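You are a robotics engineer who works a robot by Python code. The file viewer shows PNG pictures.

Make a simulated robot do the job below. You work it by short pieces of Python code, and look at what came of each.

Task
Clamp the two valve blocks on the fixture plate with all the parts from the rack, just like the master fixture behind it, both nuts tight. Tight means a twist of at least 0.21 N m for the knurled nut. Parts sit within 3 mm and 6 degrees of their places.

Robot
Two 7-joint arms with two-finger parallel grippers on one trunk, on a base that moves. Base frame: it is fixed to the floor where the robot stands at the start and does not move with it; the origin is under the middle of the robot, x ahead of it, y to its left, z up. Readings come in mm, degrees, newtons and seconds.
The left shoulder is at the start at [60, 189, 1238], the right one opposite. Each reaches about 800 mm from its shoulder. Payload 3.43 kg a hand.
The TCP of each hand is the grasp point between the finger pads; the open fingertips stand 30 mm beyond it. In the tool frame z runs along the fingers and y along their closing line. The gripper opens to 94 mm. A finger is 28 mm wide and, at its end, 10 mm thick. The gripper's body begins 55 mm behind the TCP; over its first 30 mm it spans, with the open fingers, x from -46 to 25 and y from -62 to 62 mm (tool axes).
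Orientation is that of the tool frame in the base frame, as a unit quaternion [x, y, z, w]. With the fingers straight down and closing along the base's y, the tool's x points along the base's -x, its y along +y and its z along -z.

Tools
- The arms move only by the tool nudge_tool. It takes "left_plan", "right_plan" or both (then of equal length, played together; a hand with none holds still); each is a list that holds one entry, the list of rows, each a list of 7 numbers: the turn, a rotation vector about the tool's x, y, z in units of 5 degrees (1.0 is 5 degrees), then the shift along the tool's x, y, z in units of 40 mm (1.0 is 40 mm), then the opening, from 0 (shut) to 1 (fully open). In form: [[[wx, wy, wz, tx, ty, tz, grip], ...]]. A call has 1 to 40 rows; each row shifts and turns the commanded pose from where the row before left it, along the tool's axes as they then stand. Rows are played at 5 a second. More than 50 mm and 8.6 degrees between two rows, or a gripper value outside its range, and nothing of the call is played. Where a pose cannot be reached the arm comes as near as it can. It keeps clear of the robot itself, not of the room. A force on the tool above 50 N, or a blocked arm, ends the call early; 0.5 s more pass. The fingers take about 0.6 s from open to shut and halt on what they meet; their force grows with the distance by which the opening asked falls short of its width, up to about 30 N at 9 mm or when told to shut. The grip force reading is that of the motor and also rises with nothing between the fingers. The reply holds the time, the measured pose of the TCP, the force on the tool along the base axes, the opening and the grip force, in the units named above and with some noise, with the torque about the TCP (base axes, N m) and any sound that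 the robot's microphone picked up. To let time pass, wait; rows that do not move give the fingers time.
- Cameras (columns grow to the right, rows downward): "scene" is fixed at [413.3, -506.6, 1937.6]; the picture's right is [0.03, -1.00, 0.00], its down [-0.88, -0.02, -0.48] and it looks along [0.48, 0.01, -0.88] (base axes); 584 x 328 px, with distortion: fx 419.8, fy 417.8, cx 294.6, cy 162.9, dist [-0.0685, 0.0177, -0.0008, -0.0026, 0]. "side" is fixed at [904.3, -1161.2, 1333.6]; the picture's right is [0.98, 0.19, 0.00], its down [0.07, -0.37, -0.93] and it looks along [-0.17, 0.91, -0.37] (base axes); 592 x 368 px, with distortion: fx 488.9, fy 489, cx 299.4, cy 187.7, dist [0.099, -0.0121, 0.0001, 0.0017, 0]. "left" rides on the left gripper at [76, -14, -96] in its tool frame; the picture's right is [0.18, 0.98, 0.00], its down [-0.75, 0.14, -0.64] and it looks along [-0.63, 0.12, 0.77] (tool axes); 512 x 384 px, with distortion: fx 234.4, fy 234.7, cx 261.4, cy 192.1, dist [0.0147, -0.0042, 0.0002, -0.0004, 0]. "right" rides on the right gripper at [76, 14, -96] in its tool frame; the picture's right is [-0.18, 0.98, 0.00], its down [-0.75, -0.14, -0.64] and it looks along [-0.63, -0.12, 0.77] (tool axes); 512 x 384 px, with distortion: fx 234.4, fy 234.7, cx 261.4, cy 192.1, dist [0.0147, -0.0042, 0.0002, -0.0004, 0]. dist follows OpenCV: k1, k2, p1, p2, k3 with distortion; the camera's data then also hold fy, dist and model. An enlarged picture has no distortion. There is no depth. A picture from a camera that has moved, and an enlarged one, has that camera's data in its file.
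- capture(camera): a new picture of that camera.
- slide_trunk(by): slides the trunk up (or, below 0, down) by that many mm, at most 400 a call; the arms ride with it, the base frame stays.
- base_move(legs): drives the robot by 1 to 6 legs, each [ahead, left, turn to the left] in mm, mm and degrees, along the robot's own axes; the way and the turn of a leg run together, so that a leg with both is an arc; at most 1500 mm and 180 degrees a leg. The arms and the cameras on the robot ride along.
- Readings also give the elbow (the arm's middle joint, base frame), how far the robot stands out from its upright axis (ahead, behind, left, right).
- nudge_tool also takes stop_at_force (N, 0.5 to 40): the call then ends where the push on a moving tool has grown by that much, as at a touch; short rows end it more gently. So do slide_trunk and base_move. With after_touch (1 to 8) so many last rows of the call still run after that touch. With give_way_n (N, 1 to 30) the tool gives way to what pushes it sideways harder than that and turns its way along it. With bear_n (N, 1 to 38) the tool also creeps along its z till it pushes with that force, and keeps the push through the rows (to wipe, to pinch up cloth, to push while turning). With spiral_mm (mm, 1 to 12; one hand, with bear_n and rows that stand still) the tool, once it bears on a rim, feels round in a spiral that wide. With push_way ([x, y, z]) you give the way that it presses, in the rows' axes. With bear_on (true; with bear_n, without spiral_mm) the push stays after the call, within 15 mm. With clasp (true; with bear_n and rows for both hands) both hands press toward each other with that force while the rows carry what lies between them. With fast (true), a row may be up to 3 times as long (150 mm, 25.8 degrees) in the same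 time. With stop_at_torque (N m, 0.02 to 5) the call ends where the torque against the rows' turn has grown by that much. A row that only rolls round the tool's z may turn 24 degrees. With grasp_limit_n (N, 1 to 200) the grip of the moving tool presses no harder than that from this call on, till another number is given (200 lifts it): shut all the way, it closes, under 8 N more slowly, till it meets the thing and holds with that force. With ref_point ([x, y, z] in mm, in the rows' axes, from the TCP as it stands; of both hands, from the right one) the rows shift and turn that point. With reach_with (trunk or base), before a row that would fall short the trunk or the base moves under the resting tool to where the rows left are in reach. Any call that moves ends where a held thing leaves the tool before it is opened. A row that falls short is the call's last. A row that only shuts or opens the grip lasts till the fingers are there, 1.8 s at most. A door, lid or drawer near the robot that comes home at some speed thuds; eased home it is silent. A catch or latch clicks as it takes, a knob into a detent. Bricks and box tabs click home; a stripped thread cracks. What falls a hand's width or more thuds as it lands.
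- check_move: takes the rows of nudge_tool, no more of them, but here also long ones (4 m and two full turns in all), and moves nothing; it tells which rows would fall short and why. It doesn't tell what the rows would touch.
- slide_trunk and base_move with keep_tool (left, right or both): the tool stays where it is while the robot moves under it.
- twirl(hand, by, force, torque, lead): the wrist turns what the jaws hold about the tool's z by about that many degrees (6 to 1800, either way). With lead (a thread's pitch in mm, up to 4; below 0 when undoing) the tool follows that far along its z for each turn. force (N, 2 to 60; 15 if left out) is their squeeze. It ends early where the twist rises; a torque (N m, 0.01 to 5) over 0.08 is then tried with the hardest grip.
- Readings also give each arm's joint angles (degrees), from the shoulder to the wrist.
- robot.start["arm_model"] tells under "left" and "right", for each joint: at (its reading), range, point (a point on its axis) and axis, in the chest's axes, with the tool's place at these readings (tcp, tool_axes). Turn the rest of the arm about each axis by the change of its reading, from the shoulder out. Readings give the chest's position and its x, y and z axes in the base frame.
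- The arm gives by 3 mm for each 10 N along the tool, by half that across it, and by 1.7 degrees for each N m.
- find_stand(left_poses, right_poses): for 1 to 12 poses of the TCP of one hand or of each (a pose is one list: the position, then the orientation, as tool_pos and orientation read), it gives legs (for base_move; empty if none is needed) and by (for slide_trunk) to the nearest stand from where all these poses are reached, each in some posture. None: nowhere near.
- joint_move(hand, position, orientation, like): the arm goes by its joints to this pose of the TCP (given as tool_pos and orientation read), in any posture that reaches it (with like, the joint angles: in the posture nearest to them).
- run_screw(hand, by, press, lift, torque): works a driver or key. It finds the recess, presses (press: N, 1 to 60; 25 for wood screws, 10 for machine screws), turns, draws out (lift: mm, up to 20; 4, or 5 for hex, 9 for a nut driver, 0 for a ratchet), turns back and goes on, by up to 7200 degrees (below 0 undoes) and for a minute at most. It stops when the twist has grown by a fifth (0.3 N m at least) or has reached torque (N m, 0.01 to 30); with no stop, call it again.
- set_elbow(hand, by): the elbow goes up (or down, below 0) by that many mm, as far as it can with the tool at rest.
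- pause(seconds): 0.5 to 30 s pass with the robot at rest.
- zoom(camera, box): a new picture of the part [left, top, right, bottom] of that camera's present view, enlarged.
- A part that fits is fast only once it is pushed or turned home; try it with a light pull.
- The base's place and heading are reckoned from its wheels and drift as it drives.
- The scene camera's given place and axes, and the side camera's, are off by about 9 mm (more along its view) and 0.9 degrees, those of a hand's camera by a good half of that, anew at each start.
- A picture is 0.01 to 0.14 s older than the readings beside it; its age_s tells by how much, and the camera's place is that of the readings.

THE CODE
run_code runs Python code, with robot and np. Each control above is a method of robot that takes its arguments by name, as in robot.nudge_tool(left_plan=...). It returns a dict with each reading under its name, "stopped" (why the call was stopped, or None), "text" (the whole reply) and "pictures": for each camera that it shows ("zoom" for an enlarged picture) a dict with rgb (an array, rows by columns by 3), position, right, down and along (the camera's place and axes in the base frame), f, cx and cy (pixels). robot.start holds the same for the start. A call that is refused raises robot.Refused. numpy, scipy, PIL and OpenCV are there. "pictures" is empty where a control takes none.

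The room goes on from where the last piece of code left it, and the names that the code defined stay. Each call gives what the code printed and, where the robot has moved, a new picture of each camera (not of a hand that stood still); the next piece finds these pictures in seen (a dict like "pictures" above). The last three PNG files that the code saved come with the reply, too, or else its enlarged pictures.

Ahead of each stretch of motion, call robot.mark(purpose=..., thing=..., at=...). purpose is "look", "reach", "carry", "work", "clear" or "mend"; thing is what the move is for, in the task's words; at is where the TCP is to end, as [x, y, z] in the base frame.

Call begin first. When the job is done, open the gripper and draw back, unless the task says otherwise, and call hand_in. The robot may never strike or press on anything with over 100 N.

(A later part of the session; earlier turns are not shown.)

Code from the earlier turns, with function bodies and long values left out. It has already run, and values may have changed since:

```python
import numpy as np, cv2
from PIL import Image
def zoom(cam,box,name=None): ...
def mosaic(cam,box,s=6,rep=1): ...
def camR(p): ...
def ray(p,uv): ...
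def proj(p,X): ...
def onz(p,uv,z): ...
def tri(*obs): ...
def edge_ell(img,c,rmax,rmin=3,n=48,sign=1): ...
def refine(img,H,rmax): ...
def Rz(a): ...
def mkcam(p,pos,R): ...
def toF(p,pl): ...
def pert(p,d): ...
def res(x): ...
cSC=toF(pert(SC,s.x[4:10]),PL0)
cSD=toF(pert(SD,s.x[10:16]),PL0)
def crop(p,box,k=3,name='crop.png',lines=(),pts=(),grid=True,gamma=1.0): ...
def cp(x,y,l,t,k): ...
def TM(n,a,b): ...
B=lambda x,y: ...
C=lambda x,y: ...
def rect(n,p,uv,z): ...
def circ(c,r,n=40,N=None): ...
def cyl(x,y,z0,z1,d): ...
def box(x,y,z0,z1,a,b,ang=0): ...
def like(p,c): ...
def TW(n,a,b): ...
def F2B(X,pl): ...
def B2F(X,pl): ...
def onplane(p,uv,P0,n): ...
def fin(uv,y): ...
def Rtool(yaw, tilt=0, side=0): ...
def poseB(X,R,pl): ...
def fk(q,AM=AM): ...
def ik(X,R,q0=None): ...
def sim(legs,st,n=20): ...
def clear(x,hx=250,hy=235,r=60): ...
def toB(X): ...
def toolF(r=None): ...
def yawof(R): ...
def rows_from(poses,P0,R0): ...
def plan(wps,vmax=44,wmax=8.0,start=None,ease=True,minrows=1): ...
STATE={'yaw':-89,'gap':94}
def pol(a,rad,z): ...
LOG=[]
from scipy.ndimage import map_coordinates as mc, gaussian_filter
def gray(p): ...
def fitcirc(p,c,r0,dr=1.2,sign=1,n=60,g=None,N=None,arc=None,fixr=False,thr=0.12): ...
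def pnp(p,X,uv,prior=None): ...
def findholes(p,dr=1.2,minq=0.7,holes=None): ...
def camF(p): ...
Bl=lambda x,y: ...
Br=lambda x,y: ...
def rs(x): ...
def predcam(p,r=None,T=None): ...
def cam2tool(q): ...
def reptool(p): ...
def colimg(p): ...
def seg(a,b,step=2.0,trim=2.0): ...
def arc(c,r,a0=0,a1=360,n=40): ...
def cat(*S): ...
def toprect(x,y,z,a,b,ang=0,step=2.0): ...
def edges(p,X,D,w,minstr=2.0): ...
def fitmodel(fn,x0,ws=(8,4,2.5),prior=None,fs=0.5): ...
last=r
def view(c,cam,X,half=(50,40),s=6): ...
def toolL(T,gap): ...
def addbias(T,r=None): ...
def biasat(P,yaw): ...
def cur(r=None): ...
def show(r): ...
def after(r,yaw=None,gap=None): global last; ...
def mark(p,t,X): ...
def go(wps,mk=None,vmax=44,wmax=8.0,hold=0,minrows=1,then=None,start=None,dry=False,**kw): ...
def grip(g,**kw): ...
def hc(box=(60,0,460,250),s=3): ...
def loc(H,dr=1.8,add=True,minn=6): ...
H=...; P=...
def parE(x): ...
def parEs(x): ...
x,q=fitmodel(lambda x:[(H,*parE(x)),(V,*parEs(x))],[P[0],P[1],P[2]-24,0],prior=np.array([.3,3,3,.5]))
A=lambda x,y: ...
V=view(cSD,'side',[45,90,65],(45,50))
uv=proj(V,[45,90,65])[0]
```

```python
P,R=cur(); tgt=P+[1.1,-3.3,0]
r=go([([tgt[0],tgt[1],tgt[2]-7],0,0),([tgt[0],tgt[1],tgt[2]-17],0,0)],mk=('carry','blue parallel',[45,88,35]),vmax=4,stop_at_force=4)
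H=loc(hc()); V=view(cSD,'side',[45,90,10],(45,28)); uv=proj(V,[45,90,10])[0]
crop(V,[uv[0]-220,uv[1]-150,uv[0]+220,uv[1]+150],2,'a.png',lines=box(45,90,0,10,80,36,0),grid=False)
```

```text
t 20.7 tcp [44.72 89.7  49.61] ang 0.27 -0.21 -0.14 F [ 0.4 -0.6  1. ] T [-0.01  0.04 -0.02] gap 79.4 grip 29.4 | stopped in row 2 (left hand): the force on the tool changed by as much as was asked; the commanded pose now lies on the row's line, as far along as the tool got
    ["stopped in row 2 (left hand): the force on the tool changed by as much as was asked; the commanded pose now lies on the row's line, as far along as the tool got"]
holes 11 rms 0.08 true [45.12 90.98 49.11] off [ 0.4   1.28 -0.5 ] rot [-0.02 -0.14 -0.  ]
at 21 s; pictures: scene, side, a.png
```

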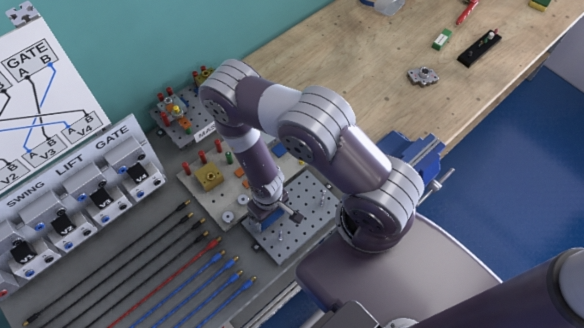

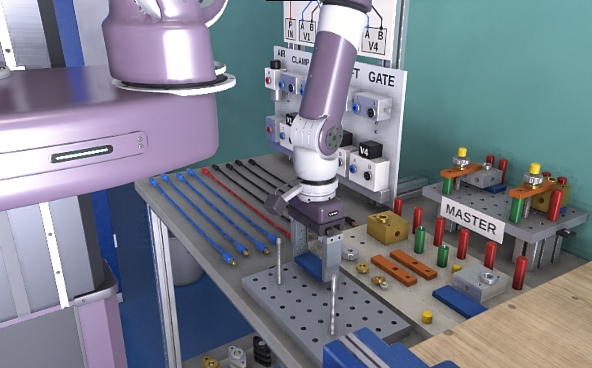

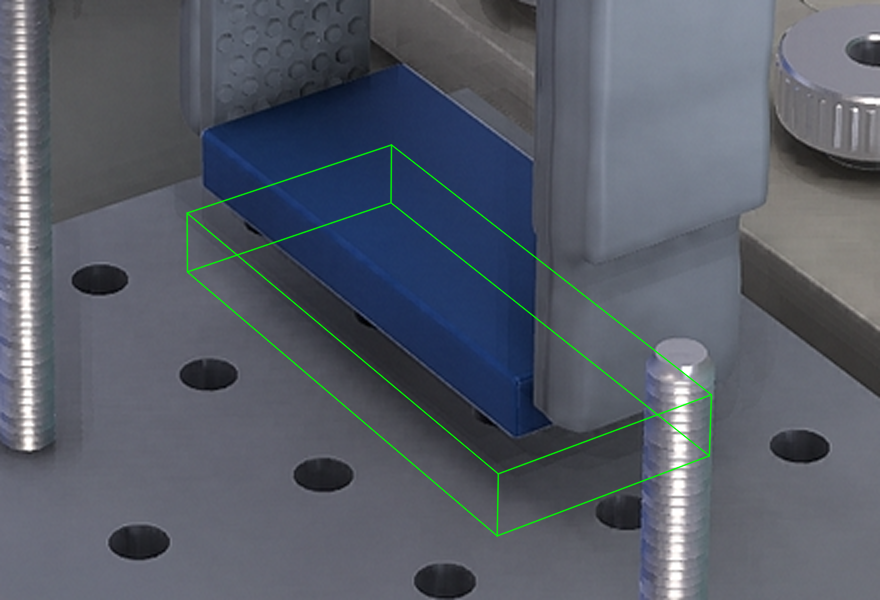

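```python
def camrep(): return reptool(robot.capture(camera='left')['pictures']['left'])[0]
print(camrep(),toolF()[0])
P,R=cam2tool(H)
r=go([([tgt[0],tgt[1],tgt[2]-7],0,0),([tgt[0],tgt[1],tgt[2]-15.5],0,0)],mk=('carry','blue parallel',[45,88,35]),vmax=5,start=(P,R),stop_at_force=12,hold=2)
print(camrep(),toolF()[0])
H=loc(hc()); V=view(cSD,'side',[45,90,10],(45,28)); uv=proj(V,[45,90,10])[0]
crop(V,[uv[0]-220,uv[1]-150,uv[0]+220,uv[1]+150],2,'a.png',lines=box(45,90,0,10,80,36,0),grid=False)
```

```text
[46.07 90.82 49.02] [44.97 90.78 48.77]
t 21.9 tcp [44.41 89.64 49.  ] ang 0.01 0.33 -0.19 F [-1.   0.3 -1.2] T [-0.03  0.01  0.01] gap 79.4 grip 29.6 | stopped in row 3 (left hand): the force on the tool changed by as much as was asked; the commanded pose now lies on the row's line, as far along as the tool got
    ["stopped in row 3 (left hand): the force on the tool changed by as much as was asked; the commanded pose now lies on the row's line, as far along as the tool got"]
[43.98 90.28 47.46] [44.42 89.92 48.47]
holes 10 rms 0.05 true [44.82 89.49 48.64] off [ 0.41 -0.15 -0.37] rot [-0.04 -0.02 -0.14]
at 22 s; pictures: scene, side, a.png
```

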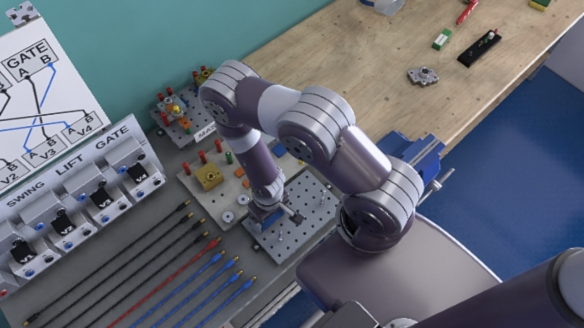

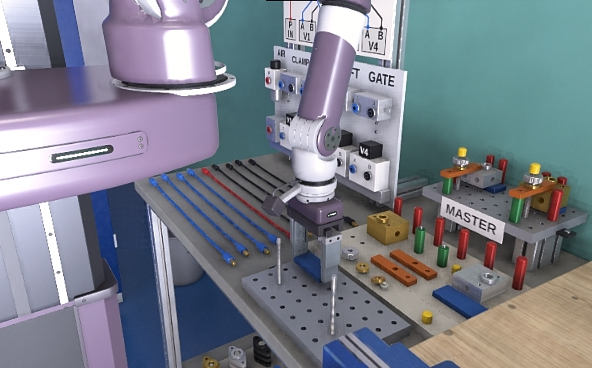

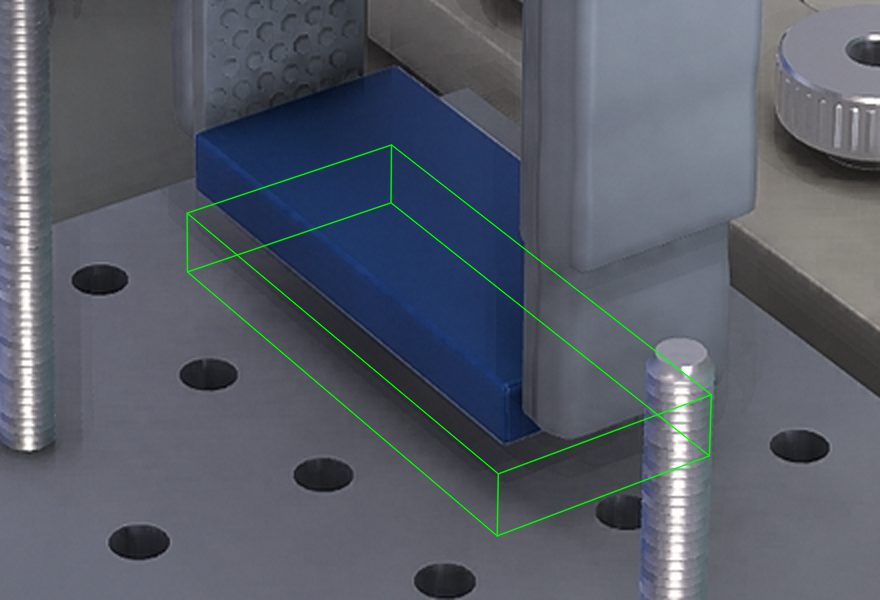

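```python
for t in LOG[-3:]: print([l for l in t.split('\n') if l.startswith(('left_joint','left_elbow','left_force','left_wrist','chest pos','trunk','left_tool'))])
print(robot.check_move(left_plan=[[[0,0,0,0,0,0.2,0],[0,0,0,0,0,0.2,0]]])['text'])
V=view(cSD,'side',[60,60,110],(90,110),4); Image.fromarray(V['rgb']).save('a.png')
Image.fromarray((255*(H['rgb']/255.)**0.7).astype(np.uint8)).save('b.png')
V2=view(cSC,'scene',[60,60,60],(50,45),6); Image.fromarray(cv2.resize((255*(V2['rgb']/255.)**0.7).astype(np.uint8),None,fx=1.6,fy=1.6)).save('c.png')
```

```text
['left_tool_pos: [792.5, -445.7, 916.5]', 'left_force: [0.1, 0.7, 0.1]', 'left_wrist_torque: [0.0, 0.0, 0.0]', 'left_joint angles: [104.7, 56.3, 34.1, 107.7, 0.1, -18.3, -14.4]', 'left_elbow: [819.2, -402.2, 1390.8]', 'trunk travel left (down, up): [-910.0, 80.0]', 'chest position: [490.6, -739.4, 1337.8]']
['left_tool_pos: [791.5, -447.0, 916.9]', 'left_force: [-0.1, -0.7, 1.0]', 'left_wrist_torque: [0.02, 0.03, -0.02]', 'left_joint angles: [104.6, 56.3, 34.3, 107.8, 0.2, -18.4, -14.4]', 'left_elbow: [819.3, -403.4, 1388.4]', 'trunk travel left (down, up): [-911.0, 79.0]', 'chest position: [490.8, -739.6, 1337.7]']
['left_tool_pos: [790.5, -447.2, 916.6]', 'left_force: [-0.5, 0.9, -1.2]', 'left_wrist_torque: [-0.01, 0.03, 0.01]', 'left_joint angles: [104.7, 56.2, 34.8, 108.0, 0.3, -19.6, -15.0]', 'left_elbow: [816.3, -402.5, 1387.6]', 'trunk travel left (down, up): [-911.0, 79.0]', 'chest position: [490.8, -739.5, 1337.6]']
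every row is in reach
at 22 s; pictures: scene, side, a.png, b.png, c.png
```

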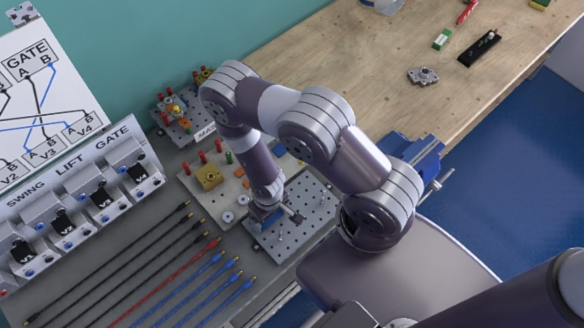

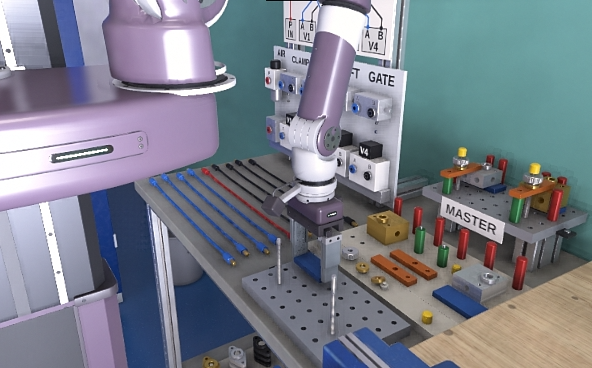

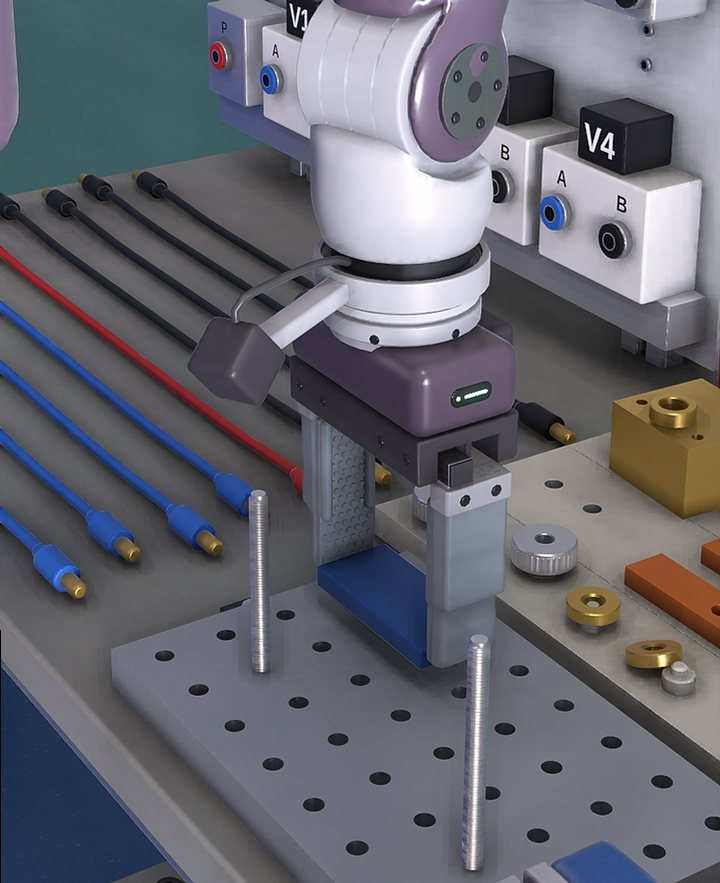

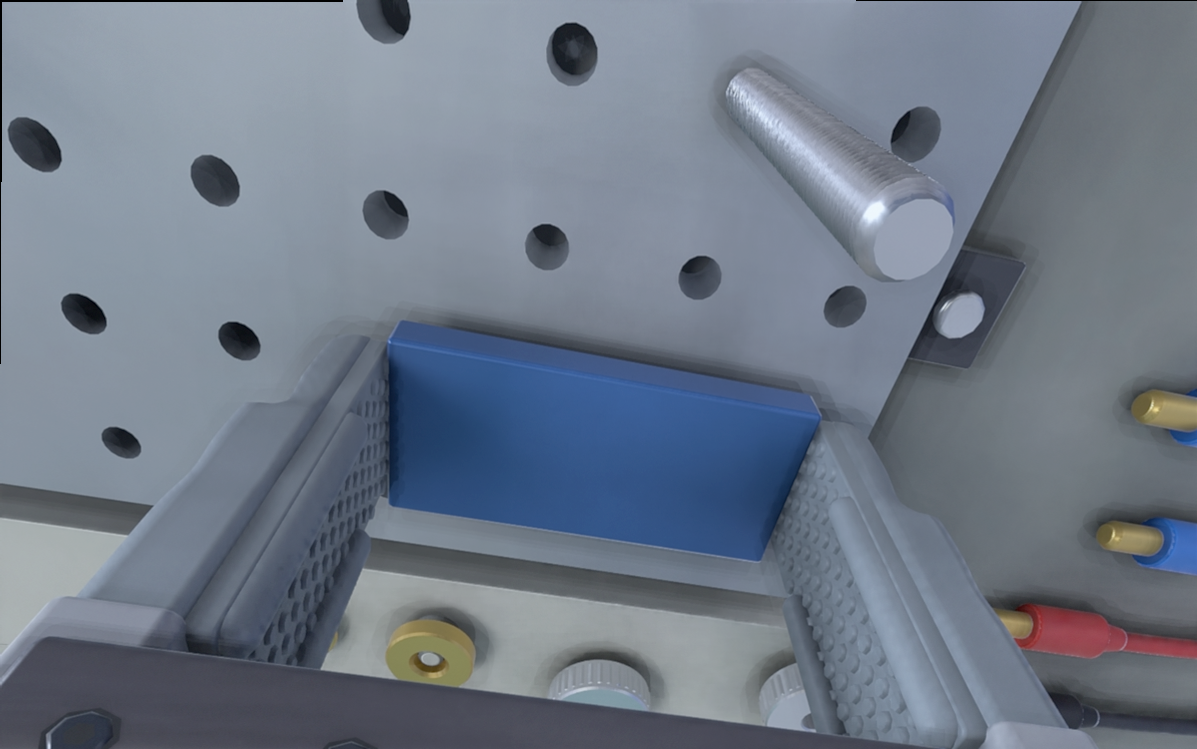

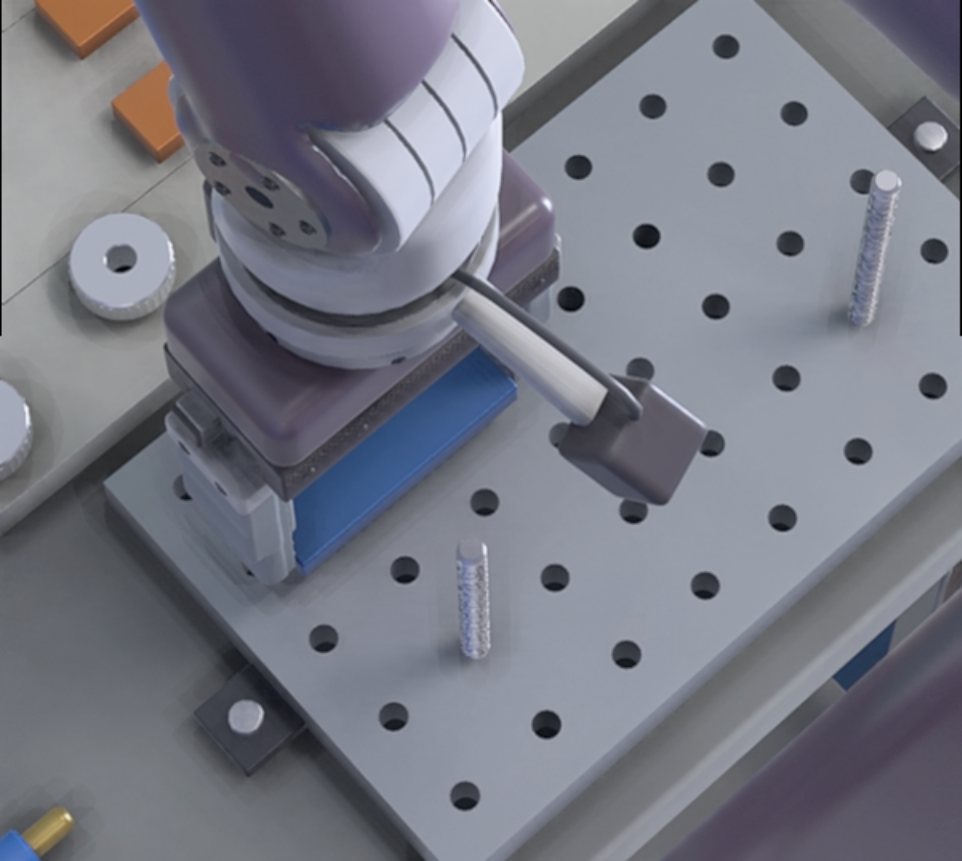

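```python
for a in [(553,485),(592,509)]:
    c0=onz(V,a,-2); print(c0, fitcirc(V,c0,4.2,1.2))
V=view(cSD,'side',[45,90,10],(45,28)); uv=proj(V,[45,90,10])[0]
A=lambda x,y:cp(x,y,int(uv[0]-220),int(uv[1]-150),2)
for a,b in [((820,415),A(196,134)),((810,394),A(197,190)),((388,343),A(504,384)),((399,321),A(506,443)),((761,561),A(399,67))]: print(tri((H,a),(V,b)))
print(cam2tool(H)[0])
```

```text
[-34.11 236.41  -2.  ] (array([-35.02, 237.37,  -2.  ]), np.float64(4.58393889999323), np.float64(0.4))
[ -4.49 237.08  -2.  ] (array([ -5.01, 237.41,  -2.  ]), np.float64(4.564191385622909), np.float64(0.65))
(array([ 5.69, 73.05, 23.19]), np.float64(0.17927728848592767))
(array([ 5.13, 73.57, 13.34]), np.float64(0.13729188704840375))
(array([84.21, 73.55, 23.39]), np.float64(0.22003476609961467))
(array([84.48, 73.61, 13.97]), np.float64(0.030627032028182708))
(array([  4.42, 109.45,  22.33]), np.float64(0.25411914544897346))
[44.82 89.49 48.64]
at 22 s; pictures: 216_zoom.png
```

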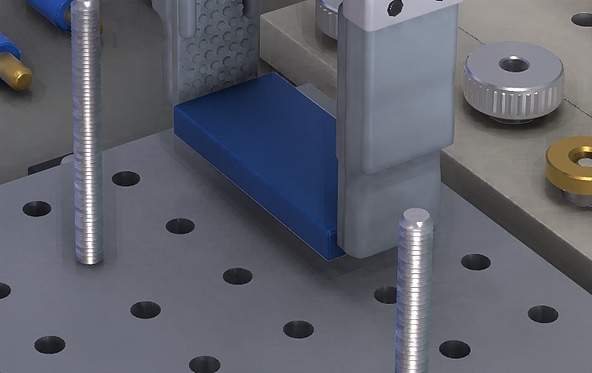

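```python
def rel(d,n=1,g=None,rot=(0,0,0),hold=0,mk=None,**kw):
    """shift by d (plate axes) in n rows"""
    P,R=cur(); g=STATE['gap'] if g is None else g
    row=[float(v) for v in (*(R.T@np.array(rot,float)/5/n),*(R.T@np.array(d,float)/40/n),g/94.)]
    rows=[row]*n+[[0,0,0,0,0,0,g/94.]]*hold
    if mk: mark(mk[0],mk[1],mk[2] if len(mk)>2 else P+d)
    return after(robot.nudge_tool(left_plan=[rows],**kw),gap=g)
def seq(steps,mk=None,**kw):
    """steps: list of (d, n, gap) in plate axes, no turn"""
    P,R=cur(); rows=[]; tot=np.zeros(3)
    for d,n,g in steps:
        rows+=[[0,0,0]+[float(v) for v in R.T@np.array(d,float)/40/n]+[g/94.]]*n; tot+=d
    if mk: mark(mk[0],mk[1],mk[2] if len(mk)>2 else P+tot)
    return after(robot.nudge_tool(left_plan=[rows],**kw),gap=steps[-1][2])
r=seq([([0.2,-1.4,0.5],1,0),([0,0,0],1,0),([0,0,-15.5],5,0),([0,0,0],2,0)],mk=('carry','blue parallel',[45,88,35]),stop_at_force=12)
H=loc(hc()); V=view(cSD,'side',[45,90,10],(45,28)); uv=proj(V,[45,90,10])[0]
crop(V,[uv[0]-220,uv[1]-150,uv[0]+220,uv[1]+150],2,'a.png',lines=box(45,90,0,10,80,36,0),grid=False)
```

```text
t 23.9 tcp [44.78 87.03 36.5 ] ang -0.04 0.47 -0.26 F [-3.1  0.7  2.9] T [-0.06  0.03  0.04] gap 79.4 grip 30.2 | None
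holes 13 rms 0.05 true [45.39 88.07 35.32] off [ 0.61  1.05 -1.18] rot [-0.09 -0.   -0.01]
at 24 s; pictures: scene, left, side, a.png
```

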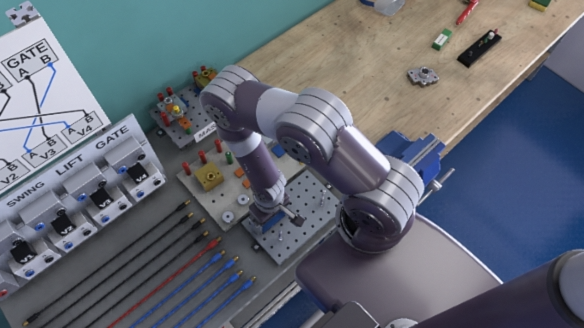

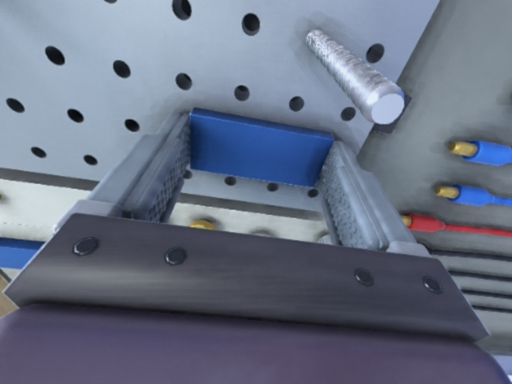

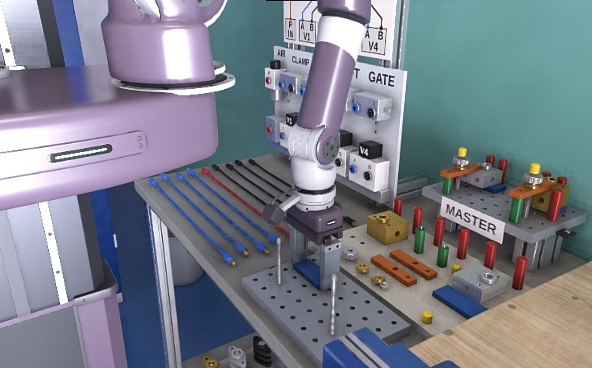

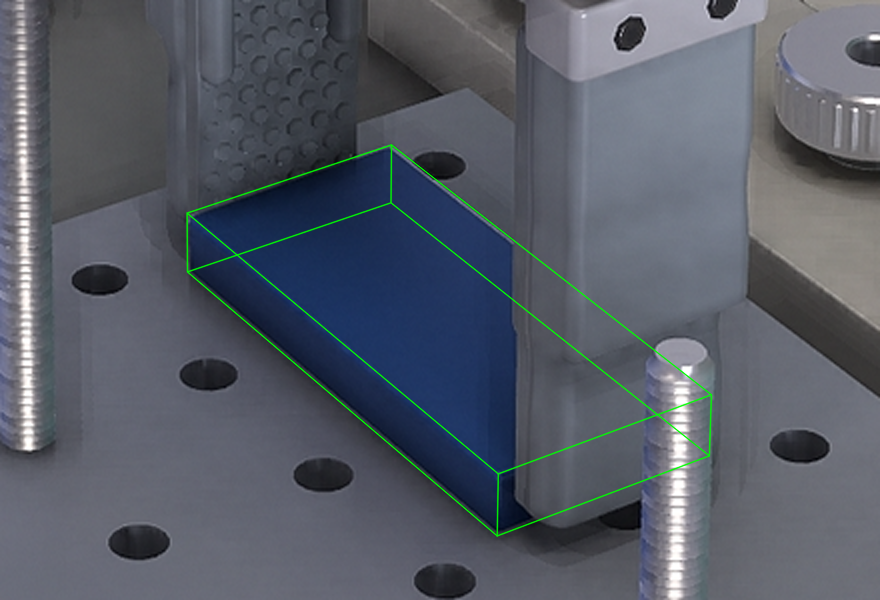

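```python
PINS=[(-34.3,354.3),(21.6,354.3),(77.4,354.3),(133.2,354.4),(189.0,354.5),(244.9,354.5)]
P,R=cur()
mark('clear','blue parallel',[P[0],P[1],75]); grip(90)
wps=[([P[0],P[1]+1,70],0,90),([110,190,125],0,60),([225,325,118],0,36),([245,354.5,94],0,36)]
go(wps,dry=True)
r=go(wps,mk=('reach','red locating pin',[245,354.5,60]))
H=hc((150,0,380,220),4)
L=cyl(*PINS[5],-2,53,16)+cyl(*PINS[4],-2,53,16)+box(216.5,297.2,-2,24,56,60,-0.4)
crop(H,[0,0,2000,2000],1,'a.png',lines=L,grid=False)
```

```text
t 25.6 tcp [44.46 88.79 34.16] ang -0.05 0.24 -0.19 F [-0.7 -0.  -1. ] T [ 0.04 -0.01 -0.01] gap 90.2 grip 0.1 | None
[[ 44.9  88.9  60.5  -0.    0.   -0.   90. ]
 [ 56.7 106.6  95.9   0.    0.    0.   84.3]
 [ 77.6 140.7 114.    0.    0.    0.   73.6]
 [100.7 176.7 123.9   0.    0.    0.   63.3]
 [127.  211.9 124.9   0.    0.    0.   54.9]
 [155.9 245.  124.1   0.    0.    0.   47.1]
 [185.4 277.6 122.4   0.    0.    0.   40.6]
 [214.1 310.8 119.6   0.    0.    0.   36.5]
 [237.8 343.4 105.6   0.    0.    0.   36. ]
 [245.  354.5  94.    0.    0.    0.   36. ]]
every row is in reach
t 28.2 tcp [247.   348.9   94.88] ang 0.10 -0.12 0.17 F [ 0.7 -0.3 -0.4] T [-0.04  0.03 -0.02] gap 36.6 grip 0.0 | None
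at 28 s; pictures: scene, left, side, a.png
```

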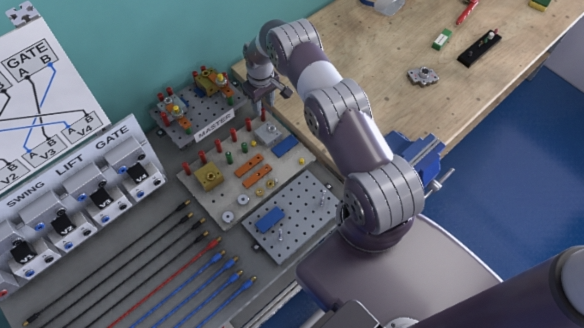

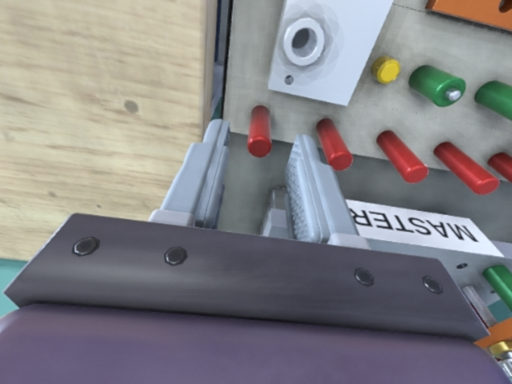

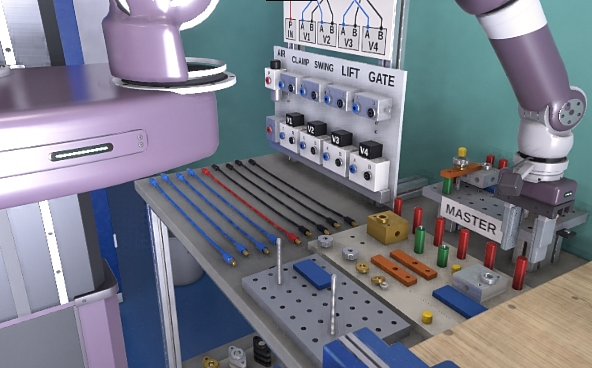

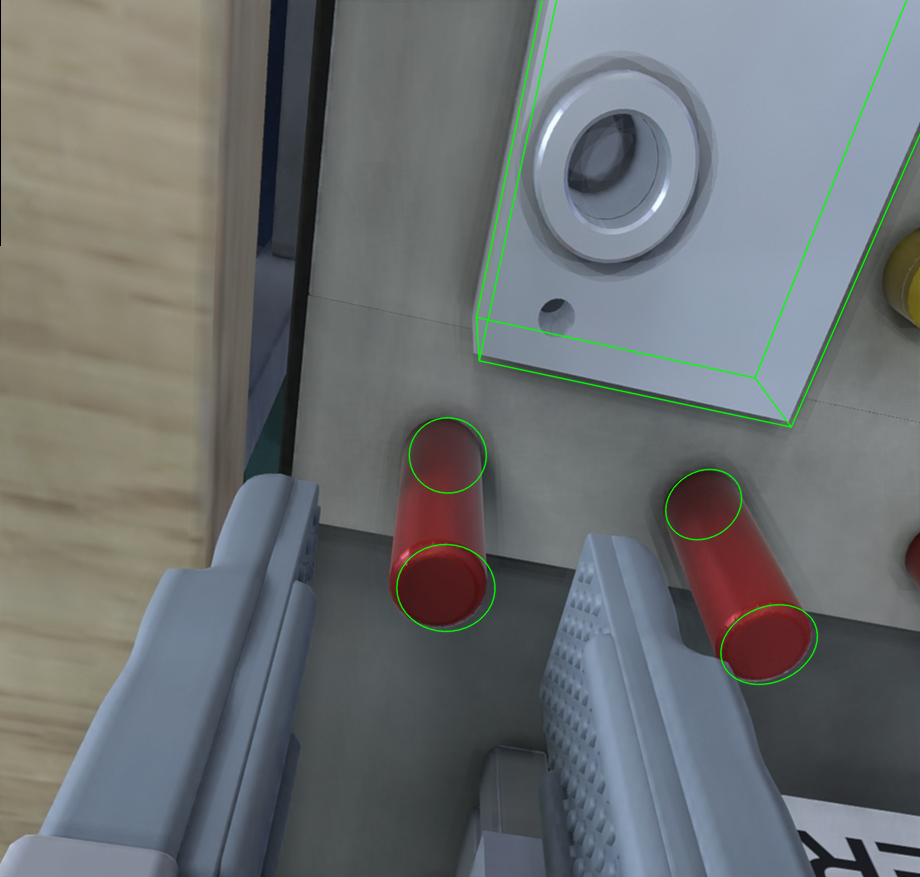

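```python
def cylsil(p,c0,c1,r,t0=0.1,t1=0.9,n=14,sides=(1,-1)):
    c0=np.array(c0,float);c1=np.array(c1,float);ax=(c1-c0)/np.linalg.norm(c1-c0)
    v=np.array(p['position'])-c0; v-=ax*(v@ax); d=np.linalg.norm(v); v/=d; w=np.cross(ax,v); ca=r/d; sa=np.sqrt(1-ca*ca)
    t=np.linspace(t0,t1,n)
    return cat(*[(c0+np.outer(t,c1-c0)+r*(ca*v+s*sa*w),np.tile(ax,(n,1))) for s in sides])
def rim(p,c,r,near,half=70,n=14,ax=(0,0,1)):
    ax=np.array(ax,float); ax/=np.linalg.norm(ax); v=np.array(p['position'])-np.array(c); v-=ax*(v@ax); v/=np.linalg.norm(v); v=v if near else -v; w=np.cross(ax,v)
    a=np.radians(np.linspace(-half,half,n)); return np.array(c,float)+r*(np.outer(np.cos(a),v)+np.outer(np.sin(a),w)),-np.outer(np.sin(a),v)+np.outer(np.cos(a),w)
def pinE(p,x,y,z0=-2,h=55,r=8,ch=1.0):
    return cat(cylsil(p,(x,y,z0),(x,y,z0+h),r),rim(p,(x,y,z0+h-ch*0.6),r-ch*0.35,False),rim(p,(x,y,z0+0.5),r-0.2,True))
def drawE(E): return [np.array([a-d*0.25,a+d*0.25]) for a,d in zip(*E)]
def locE(H,Efn,add=True,prior=(3,3,1.5),ws=(12,5,2.5)):
    def fn(x):
        p=pert(H,np.r_[x,0,0,0]); return [(p,*Efn(p))]
    x,q=fitmodel(fn,[0,0,0],ws=ws,prior=np.array(prior,float)); p=pert(H,np.r_[x,0,0,0]); T=cam2tool(p)
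    print('edge fit off',x,'q',q,'true',T[0])
    if add and q>0.6: addbias(T)
    return p
H=locE(H,lambda p:cat(pinE(p,*PINS[5]),pinE(p,*PINS[4]),toprect(216.5,297.2,24,56,60,-0.4)[2]))
crop(H,[350,300,900,720],1.5,'a.png',lines=drawE(cat(pinE(H,*PINS[5]),pinE(H,*PINS[4]),toprect(216.5,297.2,24,56,60,-0.4)[2])),grid=False)
print(last['left_joint angles'],toolF()[0],camrep())
HIST=[]
_nudge=robot.nudge_tool
def nudge(rows,**kw):
    r0=last; r=_nudge(left_plan=[rows],**kw); HIST.append((r0,rows,kw,r)); return r
```

```text
edge fit off [-1.36  0.58 -0.98] q 0.63 true [245.64 349.48  93.9 ]
[74.2, 80.6, -2.2, 64.7, 0.4, 36.7, 15.7] [246.73 348.91  94.97] [245.26 349.34  93.95]
at 28 s; pictures: a.png
```

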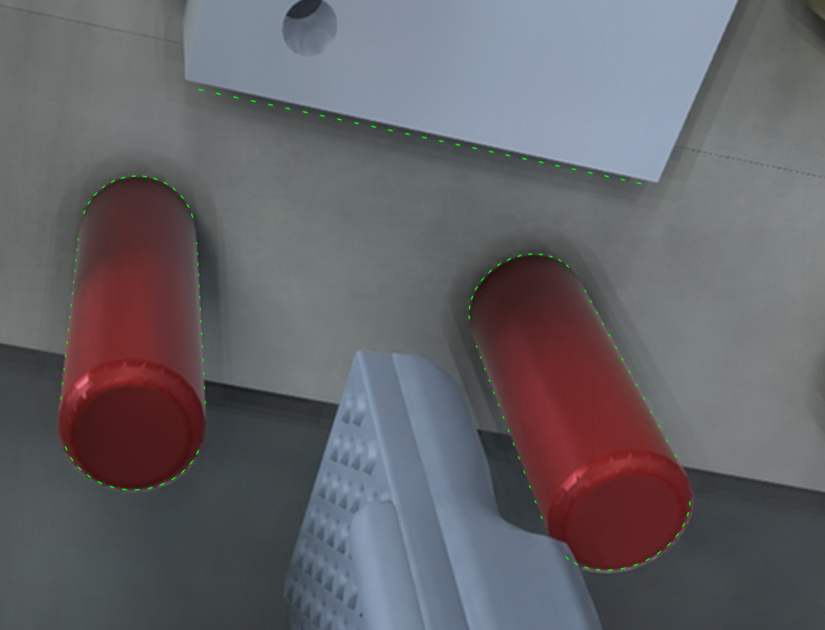

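```python
robot_nudge=nudge
def go(wps,mk=None,vmax=44,wmax=8.0,hold=0,minrows=1,then=None,start=None,dry=False,pre=(),**kw):
    rows,Q=plan(wps,vmax=vmax,wmax=wmax,minrows=minrows,start=start or cur())
    rows=list(pre)+rows+[[0,0,0,0,0,0,rows[-1][6]]]*hold
    if then is not None: rows+=[[0,0,0,0,0,0,then/94.]]
    if dry: print(Q.round(1)); print(robot.check_move(left_plan=[rows])['text']); return
    if mk: mark(mk[0],mk[1],mk[2] if len(mk)>2 else wps[-1][0])
    return after(nudge(rows,**kw),Q[-1][3],wps[-1][2] if then is None else then)
def grip(g,**kw): return after(nudge([[0,0,0,0,0,0,g/94.]],**kw),gap=g)
def seq(steps,mk=None,**kw):
    P,R=cur(); rows=[]; tot=np.zeros(3)
    for d,n,g in steps:
        rows+=[[0,0,0]+[float(v) for v in R.T@np.array(d,float)/40/n]+[g/94.]]*n; tot+=d
    if mk: mark(mk[0],mk[1],mk[2] if len(mk)>2 else P+tot)
    return after(nudge(rows,**kw),gap=steps[-1][2])
x,y=PINS[5]
r=go([([x,y,80],0,32),([x,y,60],0,30)],mk=('reach','red locating pin'),vmax=18,start=cam2tool(H),then=0)
H=hc((200,60,340,220),5)
crop(H,[0,0,2000,2000],1,'a.png',lines=cyl(*PINS[5],-2,53,16),grid=False)
```

```text
t 29.7 tcp [243.73 355.39  58.51] ang -0.42 0.00 -0.15 F [-0.2 -1.3 -1.1] T [-0.01  0.03  0.01] gap 14.5 grip 30.2 | None
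at 30 s; pictures: scene, left, side, a.png
```

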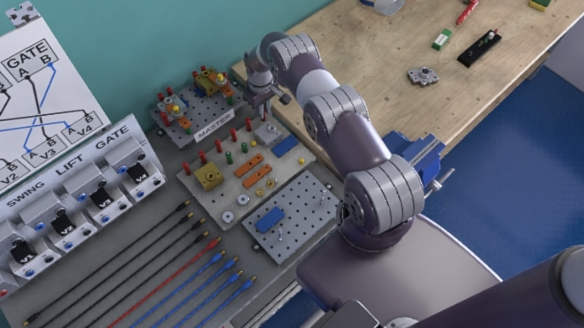

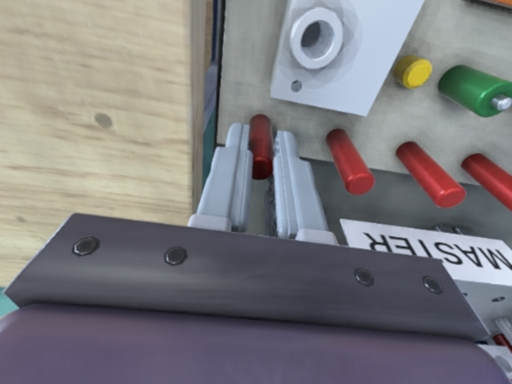

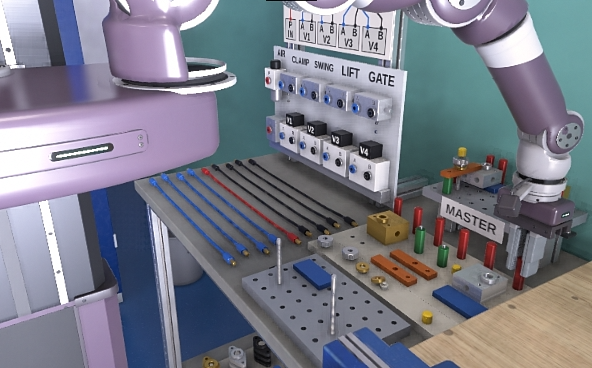

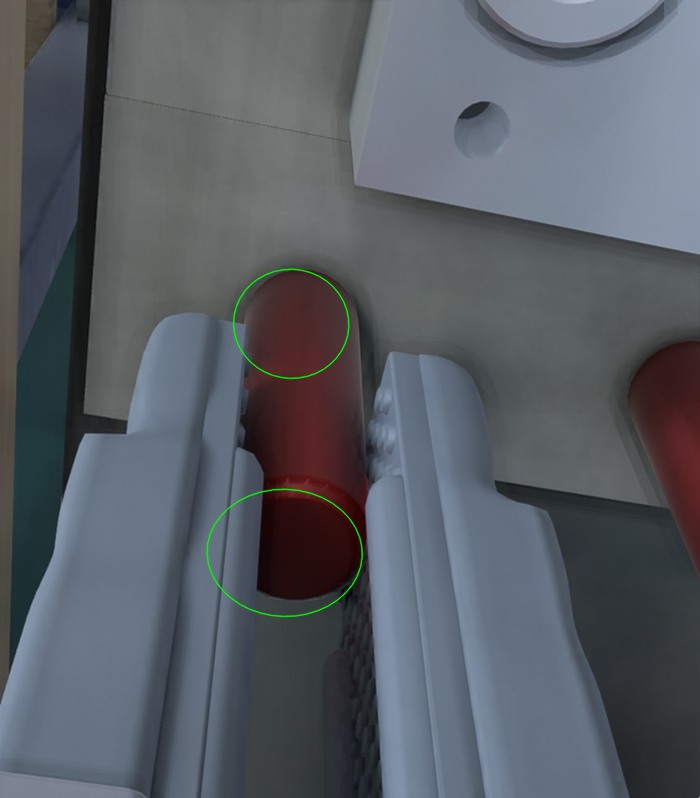

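```python
P,R=cur()
wps=[([P[0],P[1],P[2]+28],0,0),([P[0]-4,P[1]-6,128],0,0),([205,295,140],0,0),([30,100,118],0,0),([0,60,98],0,0),([0,60,81],0,0)]
r=go(wps,mk=('carry','red locating pin',[0,60,62]))
H=loc(hc((100,0,420,240),4)); P,R=cam2tool(H)
V=view(cSD,'side',[0,60,30],(30,30)); uv=proj(V,[0,60,30])[0]
L=cyl(P[0],P[1],P[2]-62,P[2]-7,16)+cyl(P[0],P[1],P[2]-75,P[2]-62,8)+[circ((0,60,0),4.1)]
uh=proj(H,[0,60,30])[0]
a=crop(V,[uv[0]-100,uv[1]-140,uv[0]+100,uv[1]+140],3,None,lines=L,grid=False); b=crop(H,[uh[0]-150,uh[1]-210,uh[0]+150,uh[1]+210],2,None,lines=L,grid=False)
Image.fromarray(np.hstack([a,b])).save('a.png')
```

```text
t 32.6 tcp [ 0.78 59.86 80.15] ang 0.11 -0.33 0.16 F [ 1.1  0.1 -0.1] T [0.01 0.01 0.01] gap 14.4 grip 30.5 | None
holes 10 rms 0.05 true [ 0.55 60.09 80.8 ] off [-0.23  0.23  0.65] rot [ 0.1  -0.13 -0.  ]
at 33 s; pictures: scene, left, side, a.png
```

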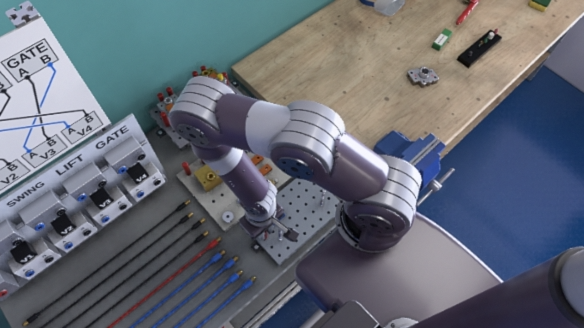

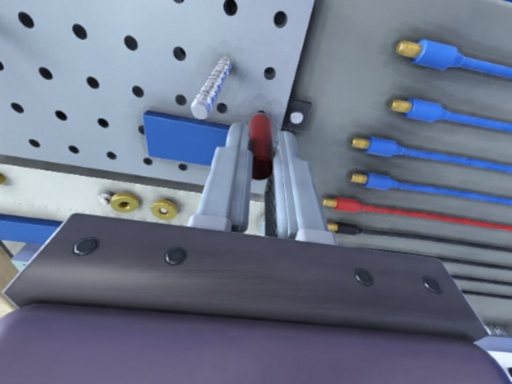

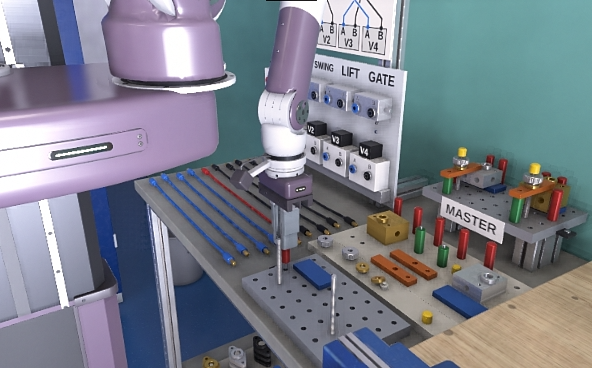

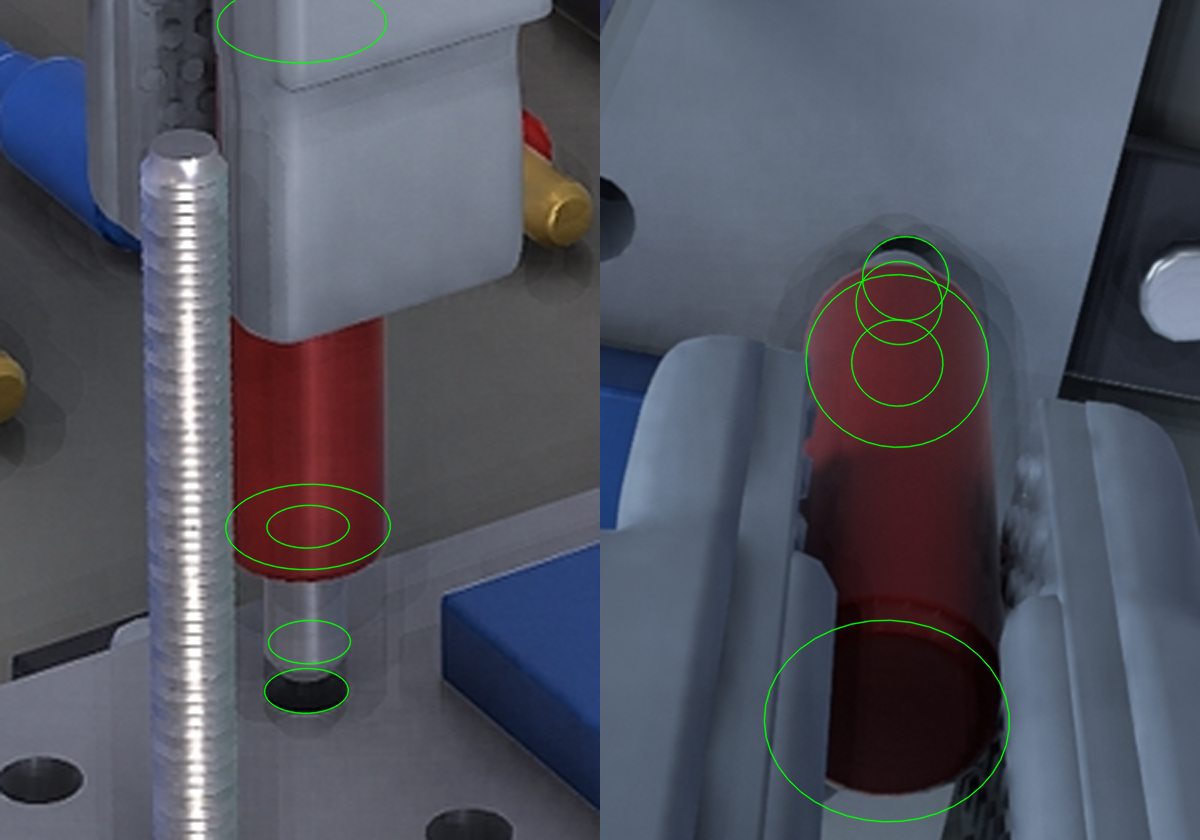

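```python
def chan(p,kind):
    q={k:v for k,v in p.items() if k not in('c','g')}; a=p['rgb'].astype(np.float32)+4; s=a.sum(2)
    v={'red':(a[...,0]-a[...,1])/s*300,'green':(a[...,1]-a[...,0])/s*400,'orange':(a[...,0]-a[...,2])/s*300,'blue':(a[...,2]-a[...,0])/s*300,'yellow':(a[...,0]+a[...,1]-2*a[...,2])/s*200}[kind]
    q['c']=gaussian_filter(np.dstack([v,0*v,0*v]),(0.8,0.8,0)); return q
def inner(p,kind):
    # colour edge: ratio channel weighted with plain contrast
    q=chan(p,kind); return q
def pinfit(H,V,kind='red',r=8,h=55,zoff=63,name='a.png',free=26):
    P,R=cam2tool(H); Hc,Vc=chan(H,kind),chan(V,kind)
    def geo(x):
        ax=np.array([np.radians(x[3]),np.radians(x[4]),1.]); ax/=np.linalg.norm(ax); return x[:3],ax
    def fn(x):
        b,ax=geo(x)
        return [(Vc,*cat(cylsil(V,b,b+ax*h,r,0.06,(free-9)/h,12),rim(V,b+ax*0.4,r-0.3,True,65,20,ax))),
                (Hc,*cat(rim(H,b+ax*0.5,r-0.2,True,75,20,ax),cylsil(H,b,b+ax*h,r,0.03,0.2,5),rim(H,b+ax*(h-0.6),r-0.35,False,35,12,ax)))]
    zt=-R[:,2]; x0=np.r_[P-zt*zoff,np.degrees(zt[0]),np.degrees(zt[1])]
    x,q=fitmodel(fn,x0,ws=(12,5,2.5),prior=np.array([2,2,3,1,1.5])); b,ax=geo(x); tip=b-ax*14
    print('pin shoulder',b,'lean',x[3:],'tip',tip,'in tool',R.T@(b-P),'q',q)
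    F=fn(x); uv=proj(V,b+[0,0,5])[0]; uh=proj(H,b+[0,0,20])[0]; hole=[circ((30*round(b[0]/30),30*round(b[1]/30),0),4.1)]
    a=crop(V,[uv[0]-70,uv[1]-100,uv[0]+70,uv[1]+100],2.5,None,lines=drawE(F[0][1:])+hole,grid=False); c=crop(H,[uh[0]-110,uh[1]-160,uh[0]+110,uh[1]+160],500/320,None,lines=drawE(F[1][1:])+hole,grid=False)
    n=min(len(a),len(c)); Image.fromarray(np.hstack([a[:n],c[:n]])).save(name)
    return b,ax,tip
b,ax,tip=pinfit(H,V)
```

```text
pin shoulder [ 0.87 59.46 17.26] lean [-0.29  0.16] tip [ 0.94 59.42  3.26] in tool [ 0.37  0.   63.54] q 0.66
at 33 s; pictures: a.png
```

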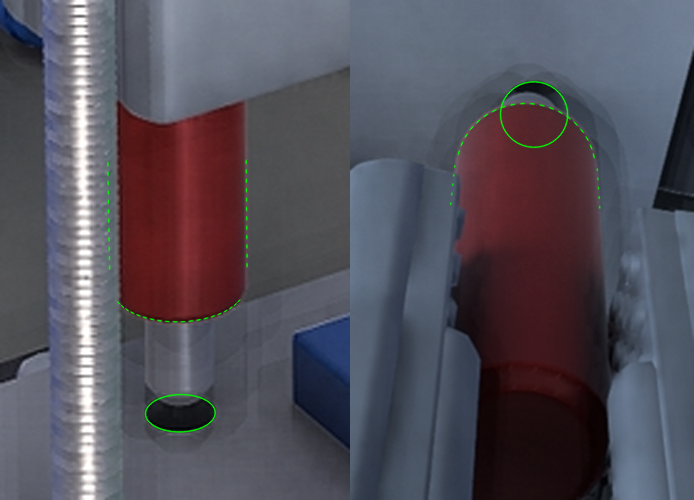

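```python
def insert(tgt,tip,depth,thing,over=1.8,F=12):
    d=np.r_[np.array(tgt)-tip[:2],0]; n=int(np.ceil((depth+over)/4))
    up=max(0,min(1.0,tip[2]-2.0))
    return seq([(d+[0,0,-up],1,0),([0,0,-(depth+over-up)],n,0),([0,0,0],2,0)],mk=('carry',thing),stop_at_force=F)
z0=toolF()[0][2]
r=insert((0,60),tip,b[2],'red locating pin'); print('sank',z0-toolF()[0][2])
V=view(cSD,'side',[0,60,20],(30,30)); uv=proj(V,[0,60,20])[0]
crop(V,[uv[0]-100,uv[1]-110,uv[0]+100,uv[1]+110],2,'a.png',lines=[circ((0,60,0),8)],grid=False)
```

```text
t 34.3 tcp [-0.28 60.76 63.22] ang 0.10 0.12 0.30 F [-1.1 -0.4  4.2] T [ 0.04  0.03 -0.01] gap 14.4 grip 29.9 | None
sank 17.5
at 34 s; pictures: scene, left, side, a.png
```

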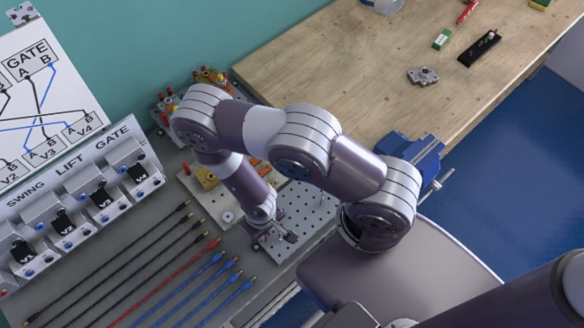

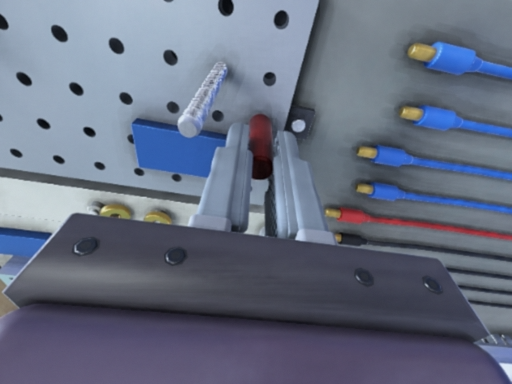

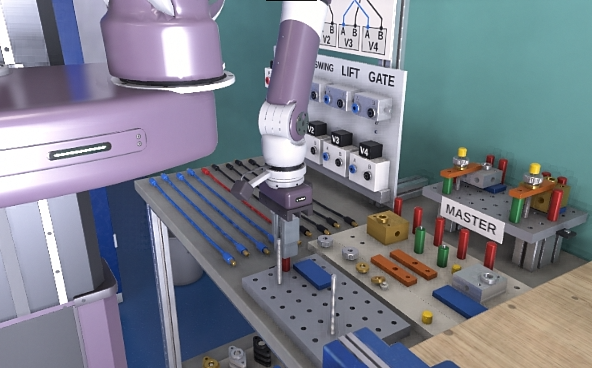

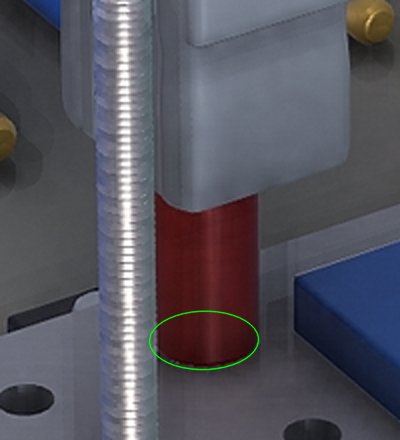

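```python
def release(thing,g,up):
    P,R=cur(); mark('clear',thing,P+[0,0,up]); return grip(g)
def pick_pin(i,others,upz=100,via=None,g0=32):
    x,y=PINS[i]; P,R=cur(); yw=STATE['yaw']
    mid=(np.array([x,y-25])+P[:2])/2
    wps=[([P[0],P[1],upz],yw,g0),([mid[0],mid[1],120],yw*0.45,34),([x-(x-P[0])*0.07,y-22,114],0,34),([x,y,94],0,34)]
    go(wps,mk=('reach','red locating pin',[x,y,59]))
    H=hc((170,50,400,220),4)
    H=locE(H,lambda p:cat(*[pinE(p,*PINS[k]) for k in [i]+others]))
    T=cam2tool(H); assert np.linalg.norm(T[0][:2]-[x,y])<8
    r=go([([x,y,80],0,32),([x,y,59.5],0,30)],vmax=18,start=T,then=0)
    assert 13<r['left_finger_gap']<16 and r['stopped'] is None
def carry_pin(tg,yaw=0,zc=140,zin=120):
    P,R=cur(); tg=np.array(tg,float); d=(tg-P[:2]); d/=np.linalg.norm(d)
    wps=[([P[0],P[1],P[2]+28],0,0),([*(P[:2]+d*7),130],yaw*0.05,0),([*(P[:2]+d*60),zc+3],yaw*0.3,0),([*(tg-d*40),zin+8],yaw*0.85,0),([*tg,100],yaw,0),([*tg,82],yaw,0)]
    go(wps,mk=('carry','red locating pin',[*tg,63]))
    H=loc(hc((100,0,420,240),4)); V=view(cSD,'side',[*tg,30],(30,30))
    return H,V
release('red locating pin',32,35)
pick_pin(4,[3])
H,V=carry_pin((30,120)); b,ax,tip=pinfit(H,V)
```

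```text
t 35.3 tcp [ 0.   60.9  63.52] ang 0.11 -0.03 0.36 F [-0.5  0.2  0.8] T [-0.01 -0.    0.02] gap 31.5 grip 0.1 | None
t 38.4 tcp [187.44 355.1   93.96] ang 0.09 -0.36 -0.17 F [ 0.1 -0.3 -0.7] T [-0.01 -0.    0.01] gap 34.3 grip 0.1 | None
edge fit off [2.14 0.21 0.08] q 0.72 true [189.58 355.31  94.04]
t 40.0 tcp [191.41 353.47  58.13] ang -0.27 0.45 -0.34 F [ 1.1 -0.5  1.4] T [ 0.05 -0.02 -0.04] gap 14.6 grip 29.8 | None
t 42.5 tcp [ 27.63 120.43  80.48] ang 0.11 -0.13 -0.00 F [-0.1 -0.4 -1. ] T [ 0.01  0.04 -0.04] gap 14.6 grip 29.6 | None
holes 8 rms 0.08 true [ 27.91 120.69  80.49] off [0.28 0.26 0.01] rot [-0.02 -0.    0.1 ]
pin shoulder [ 27.94 121.26  19.5 ] lean [0.17 0.37] tip [ 27.89 121.17   5.5 ] in tool [-0.72 -0.02 60.99] q 0.62
at 43 s; pictures: scene, left, side, a.png
```

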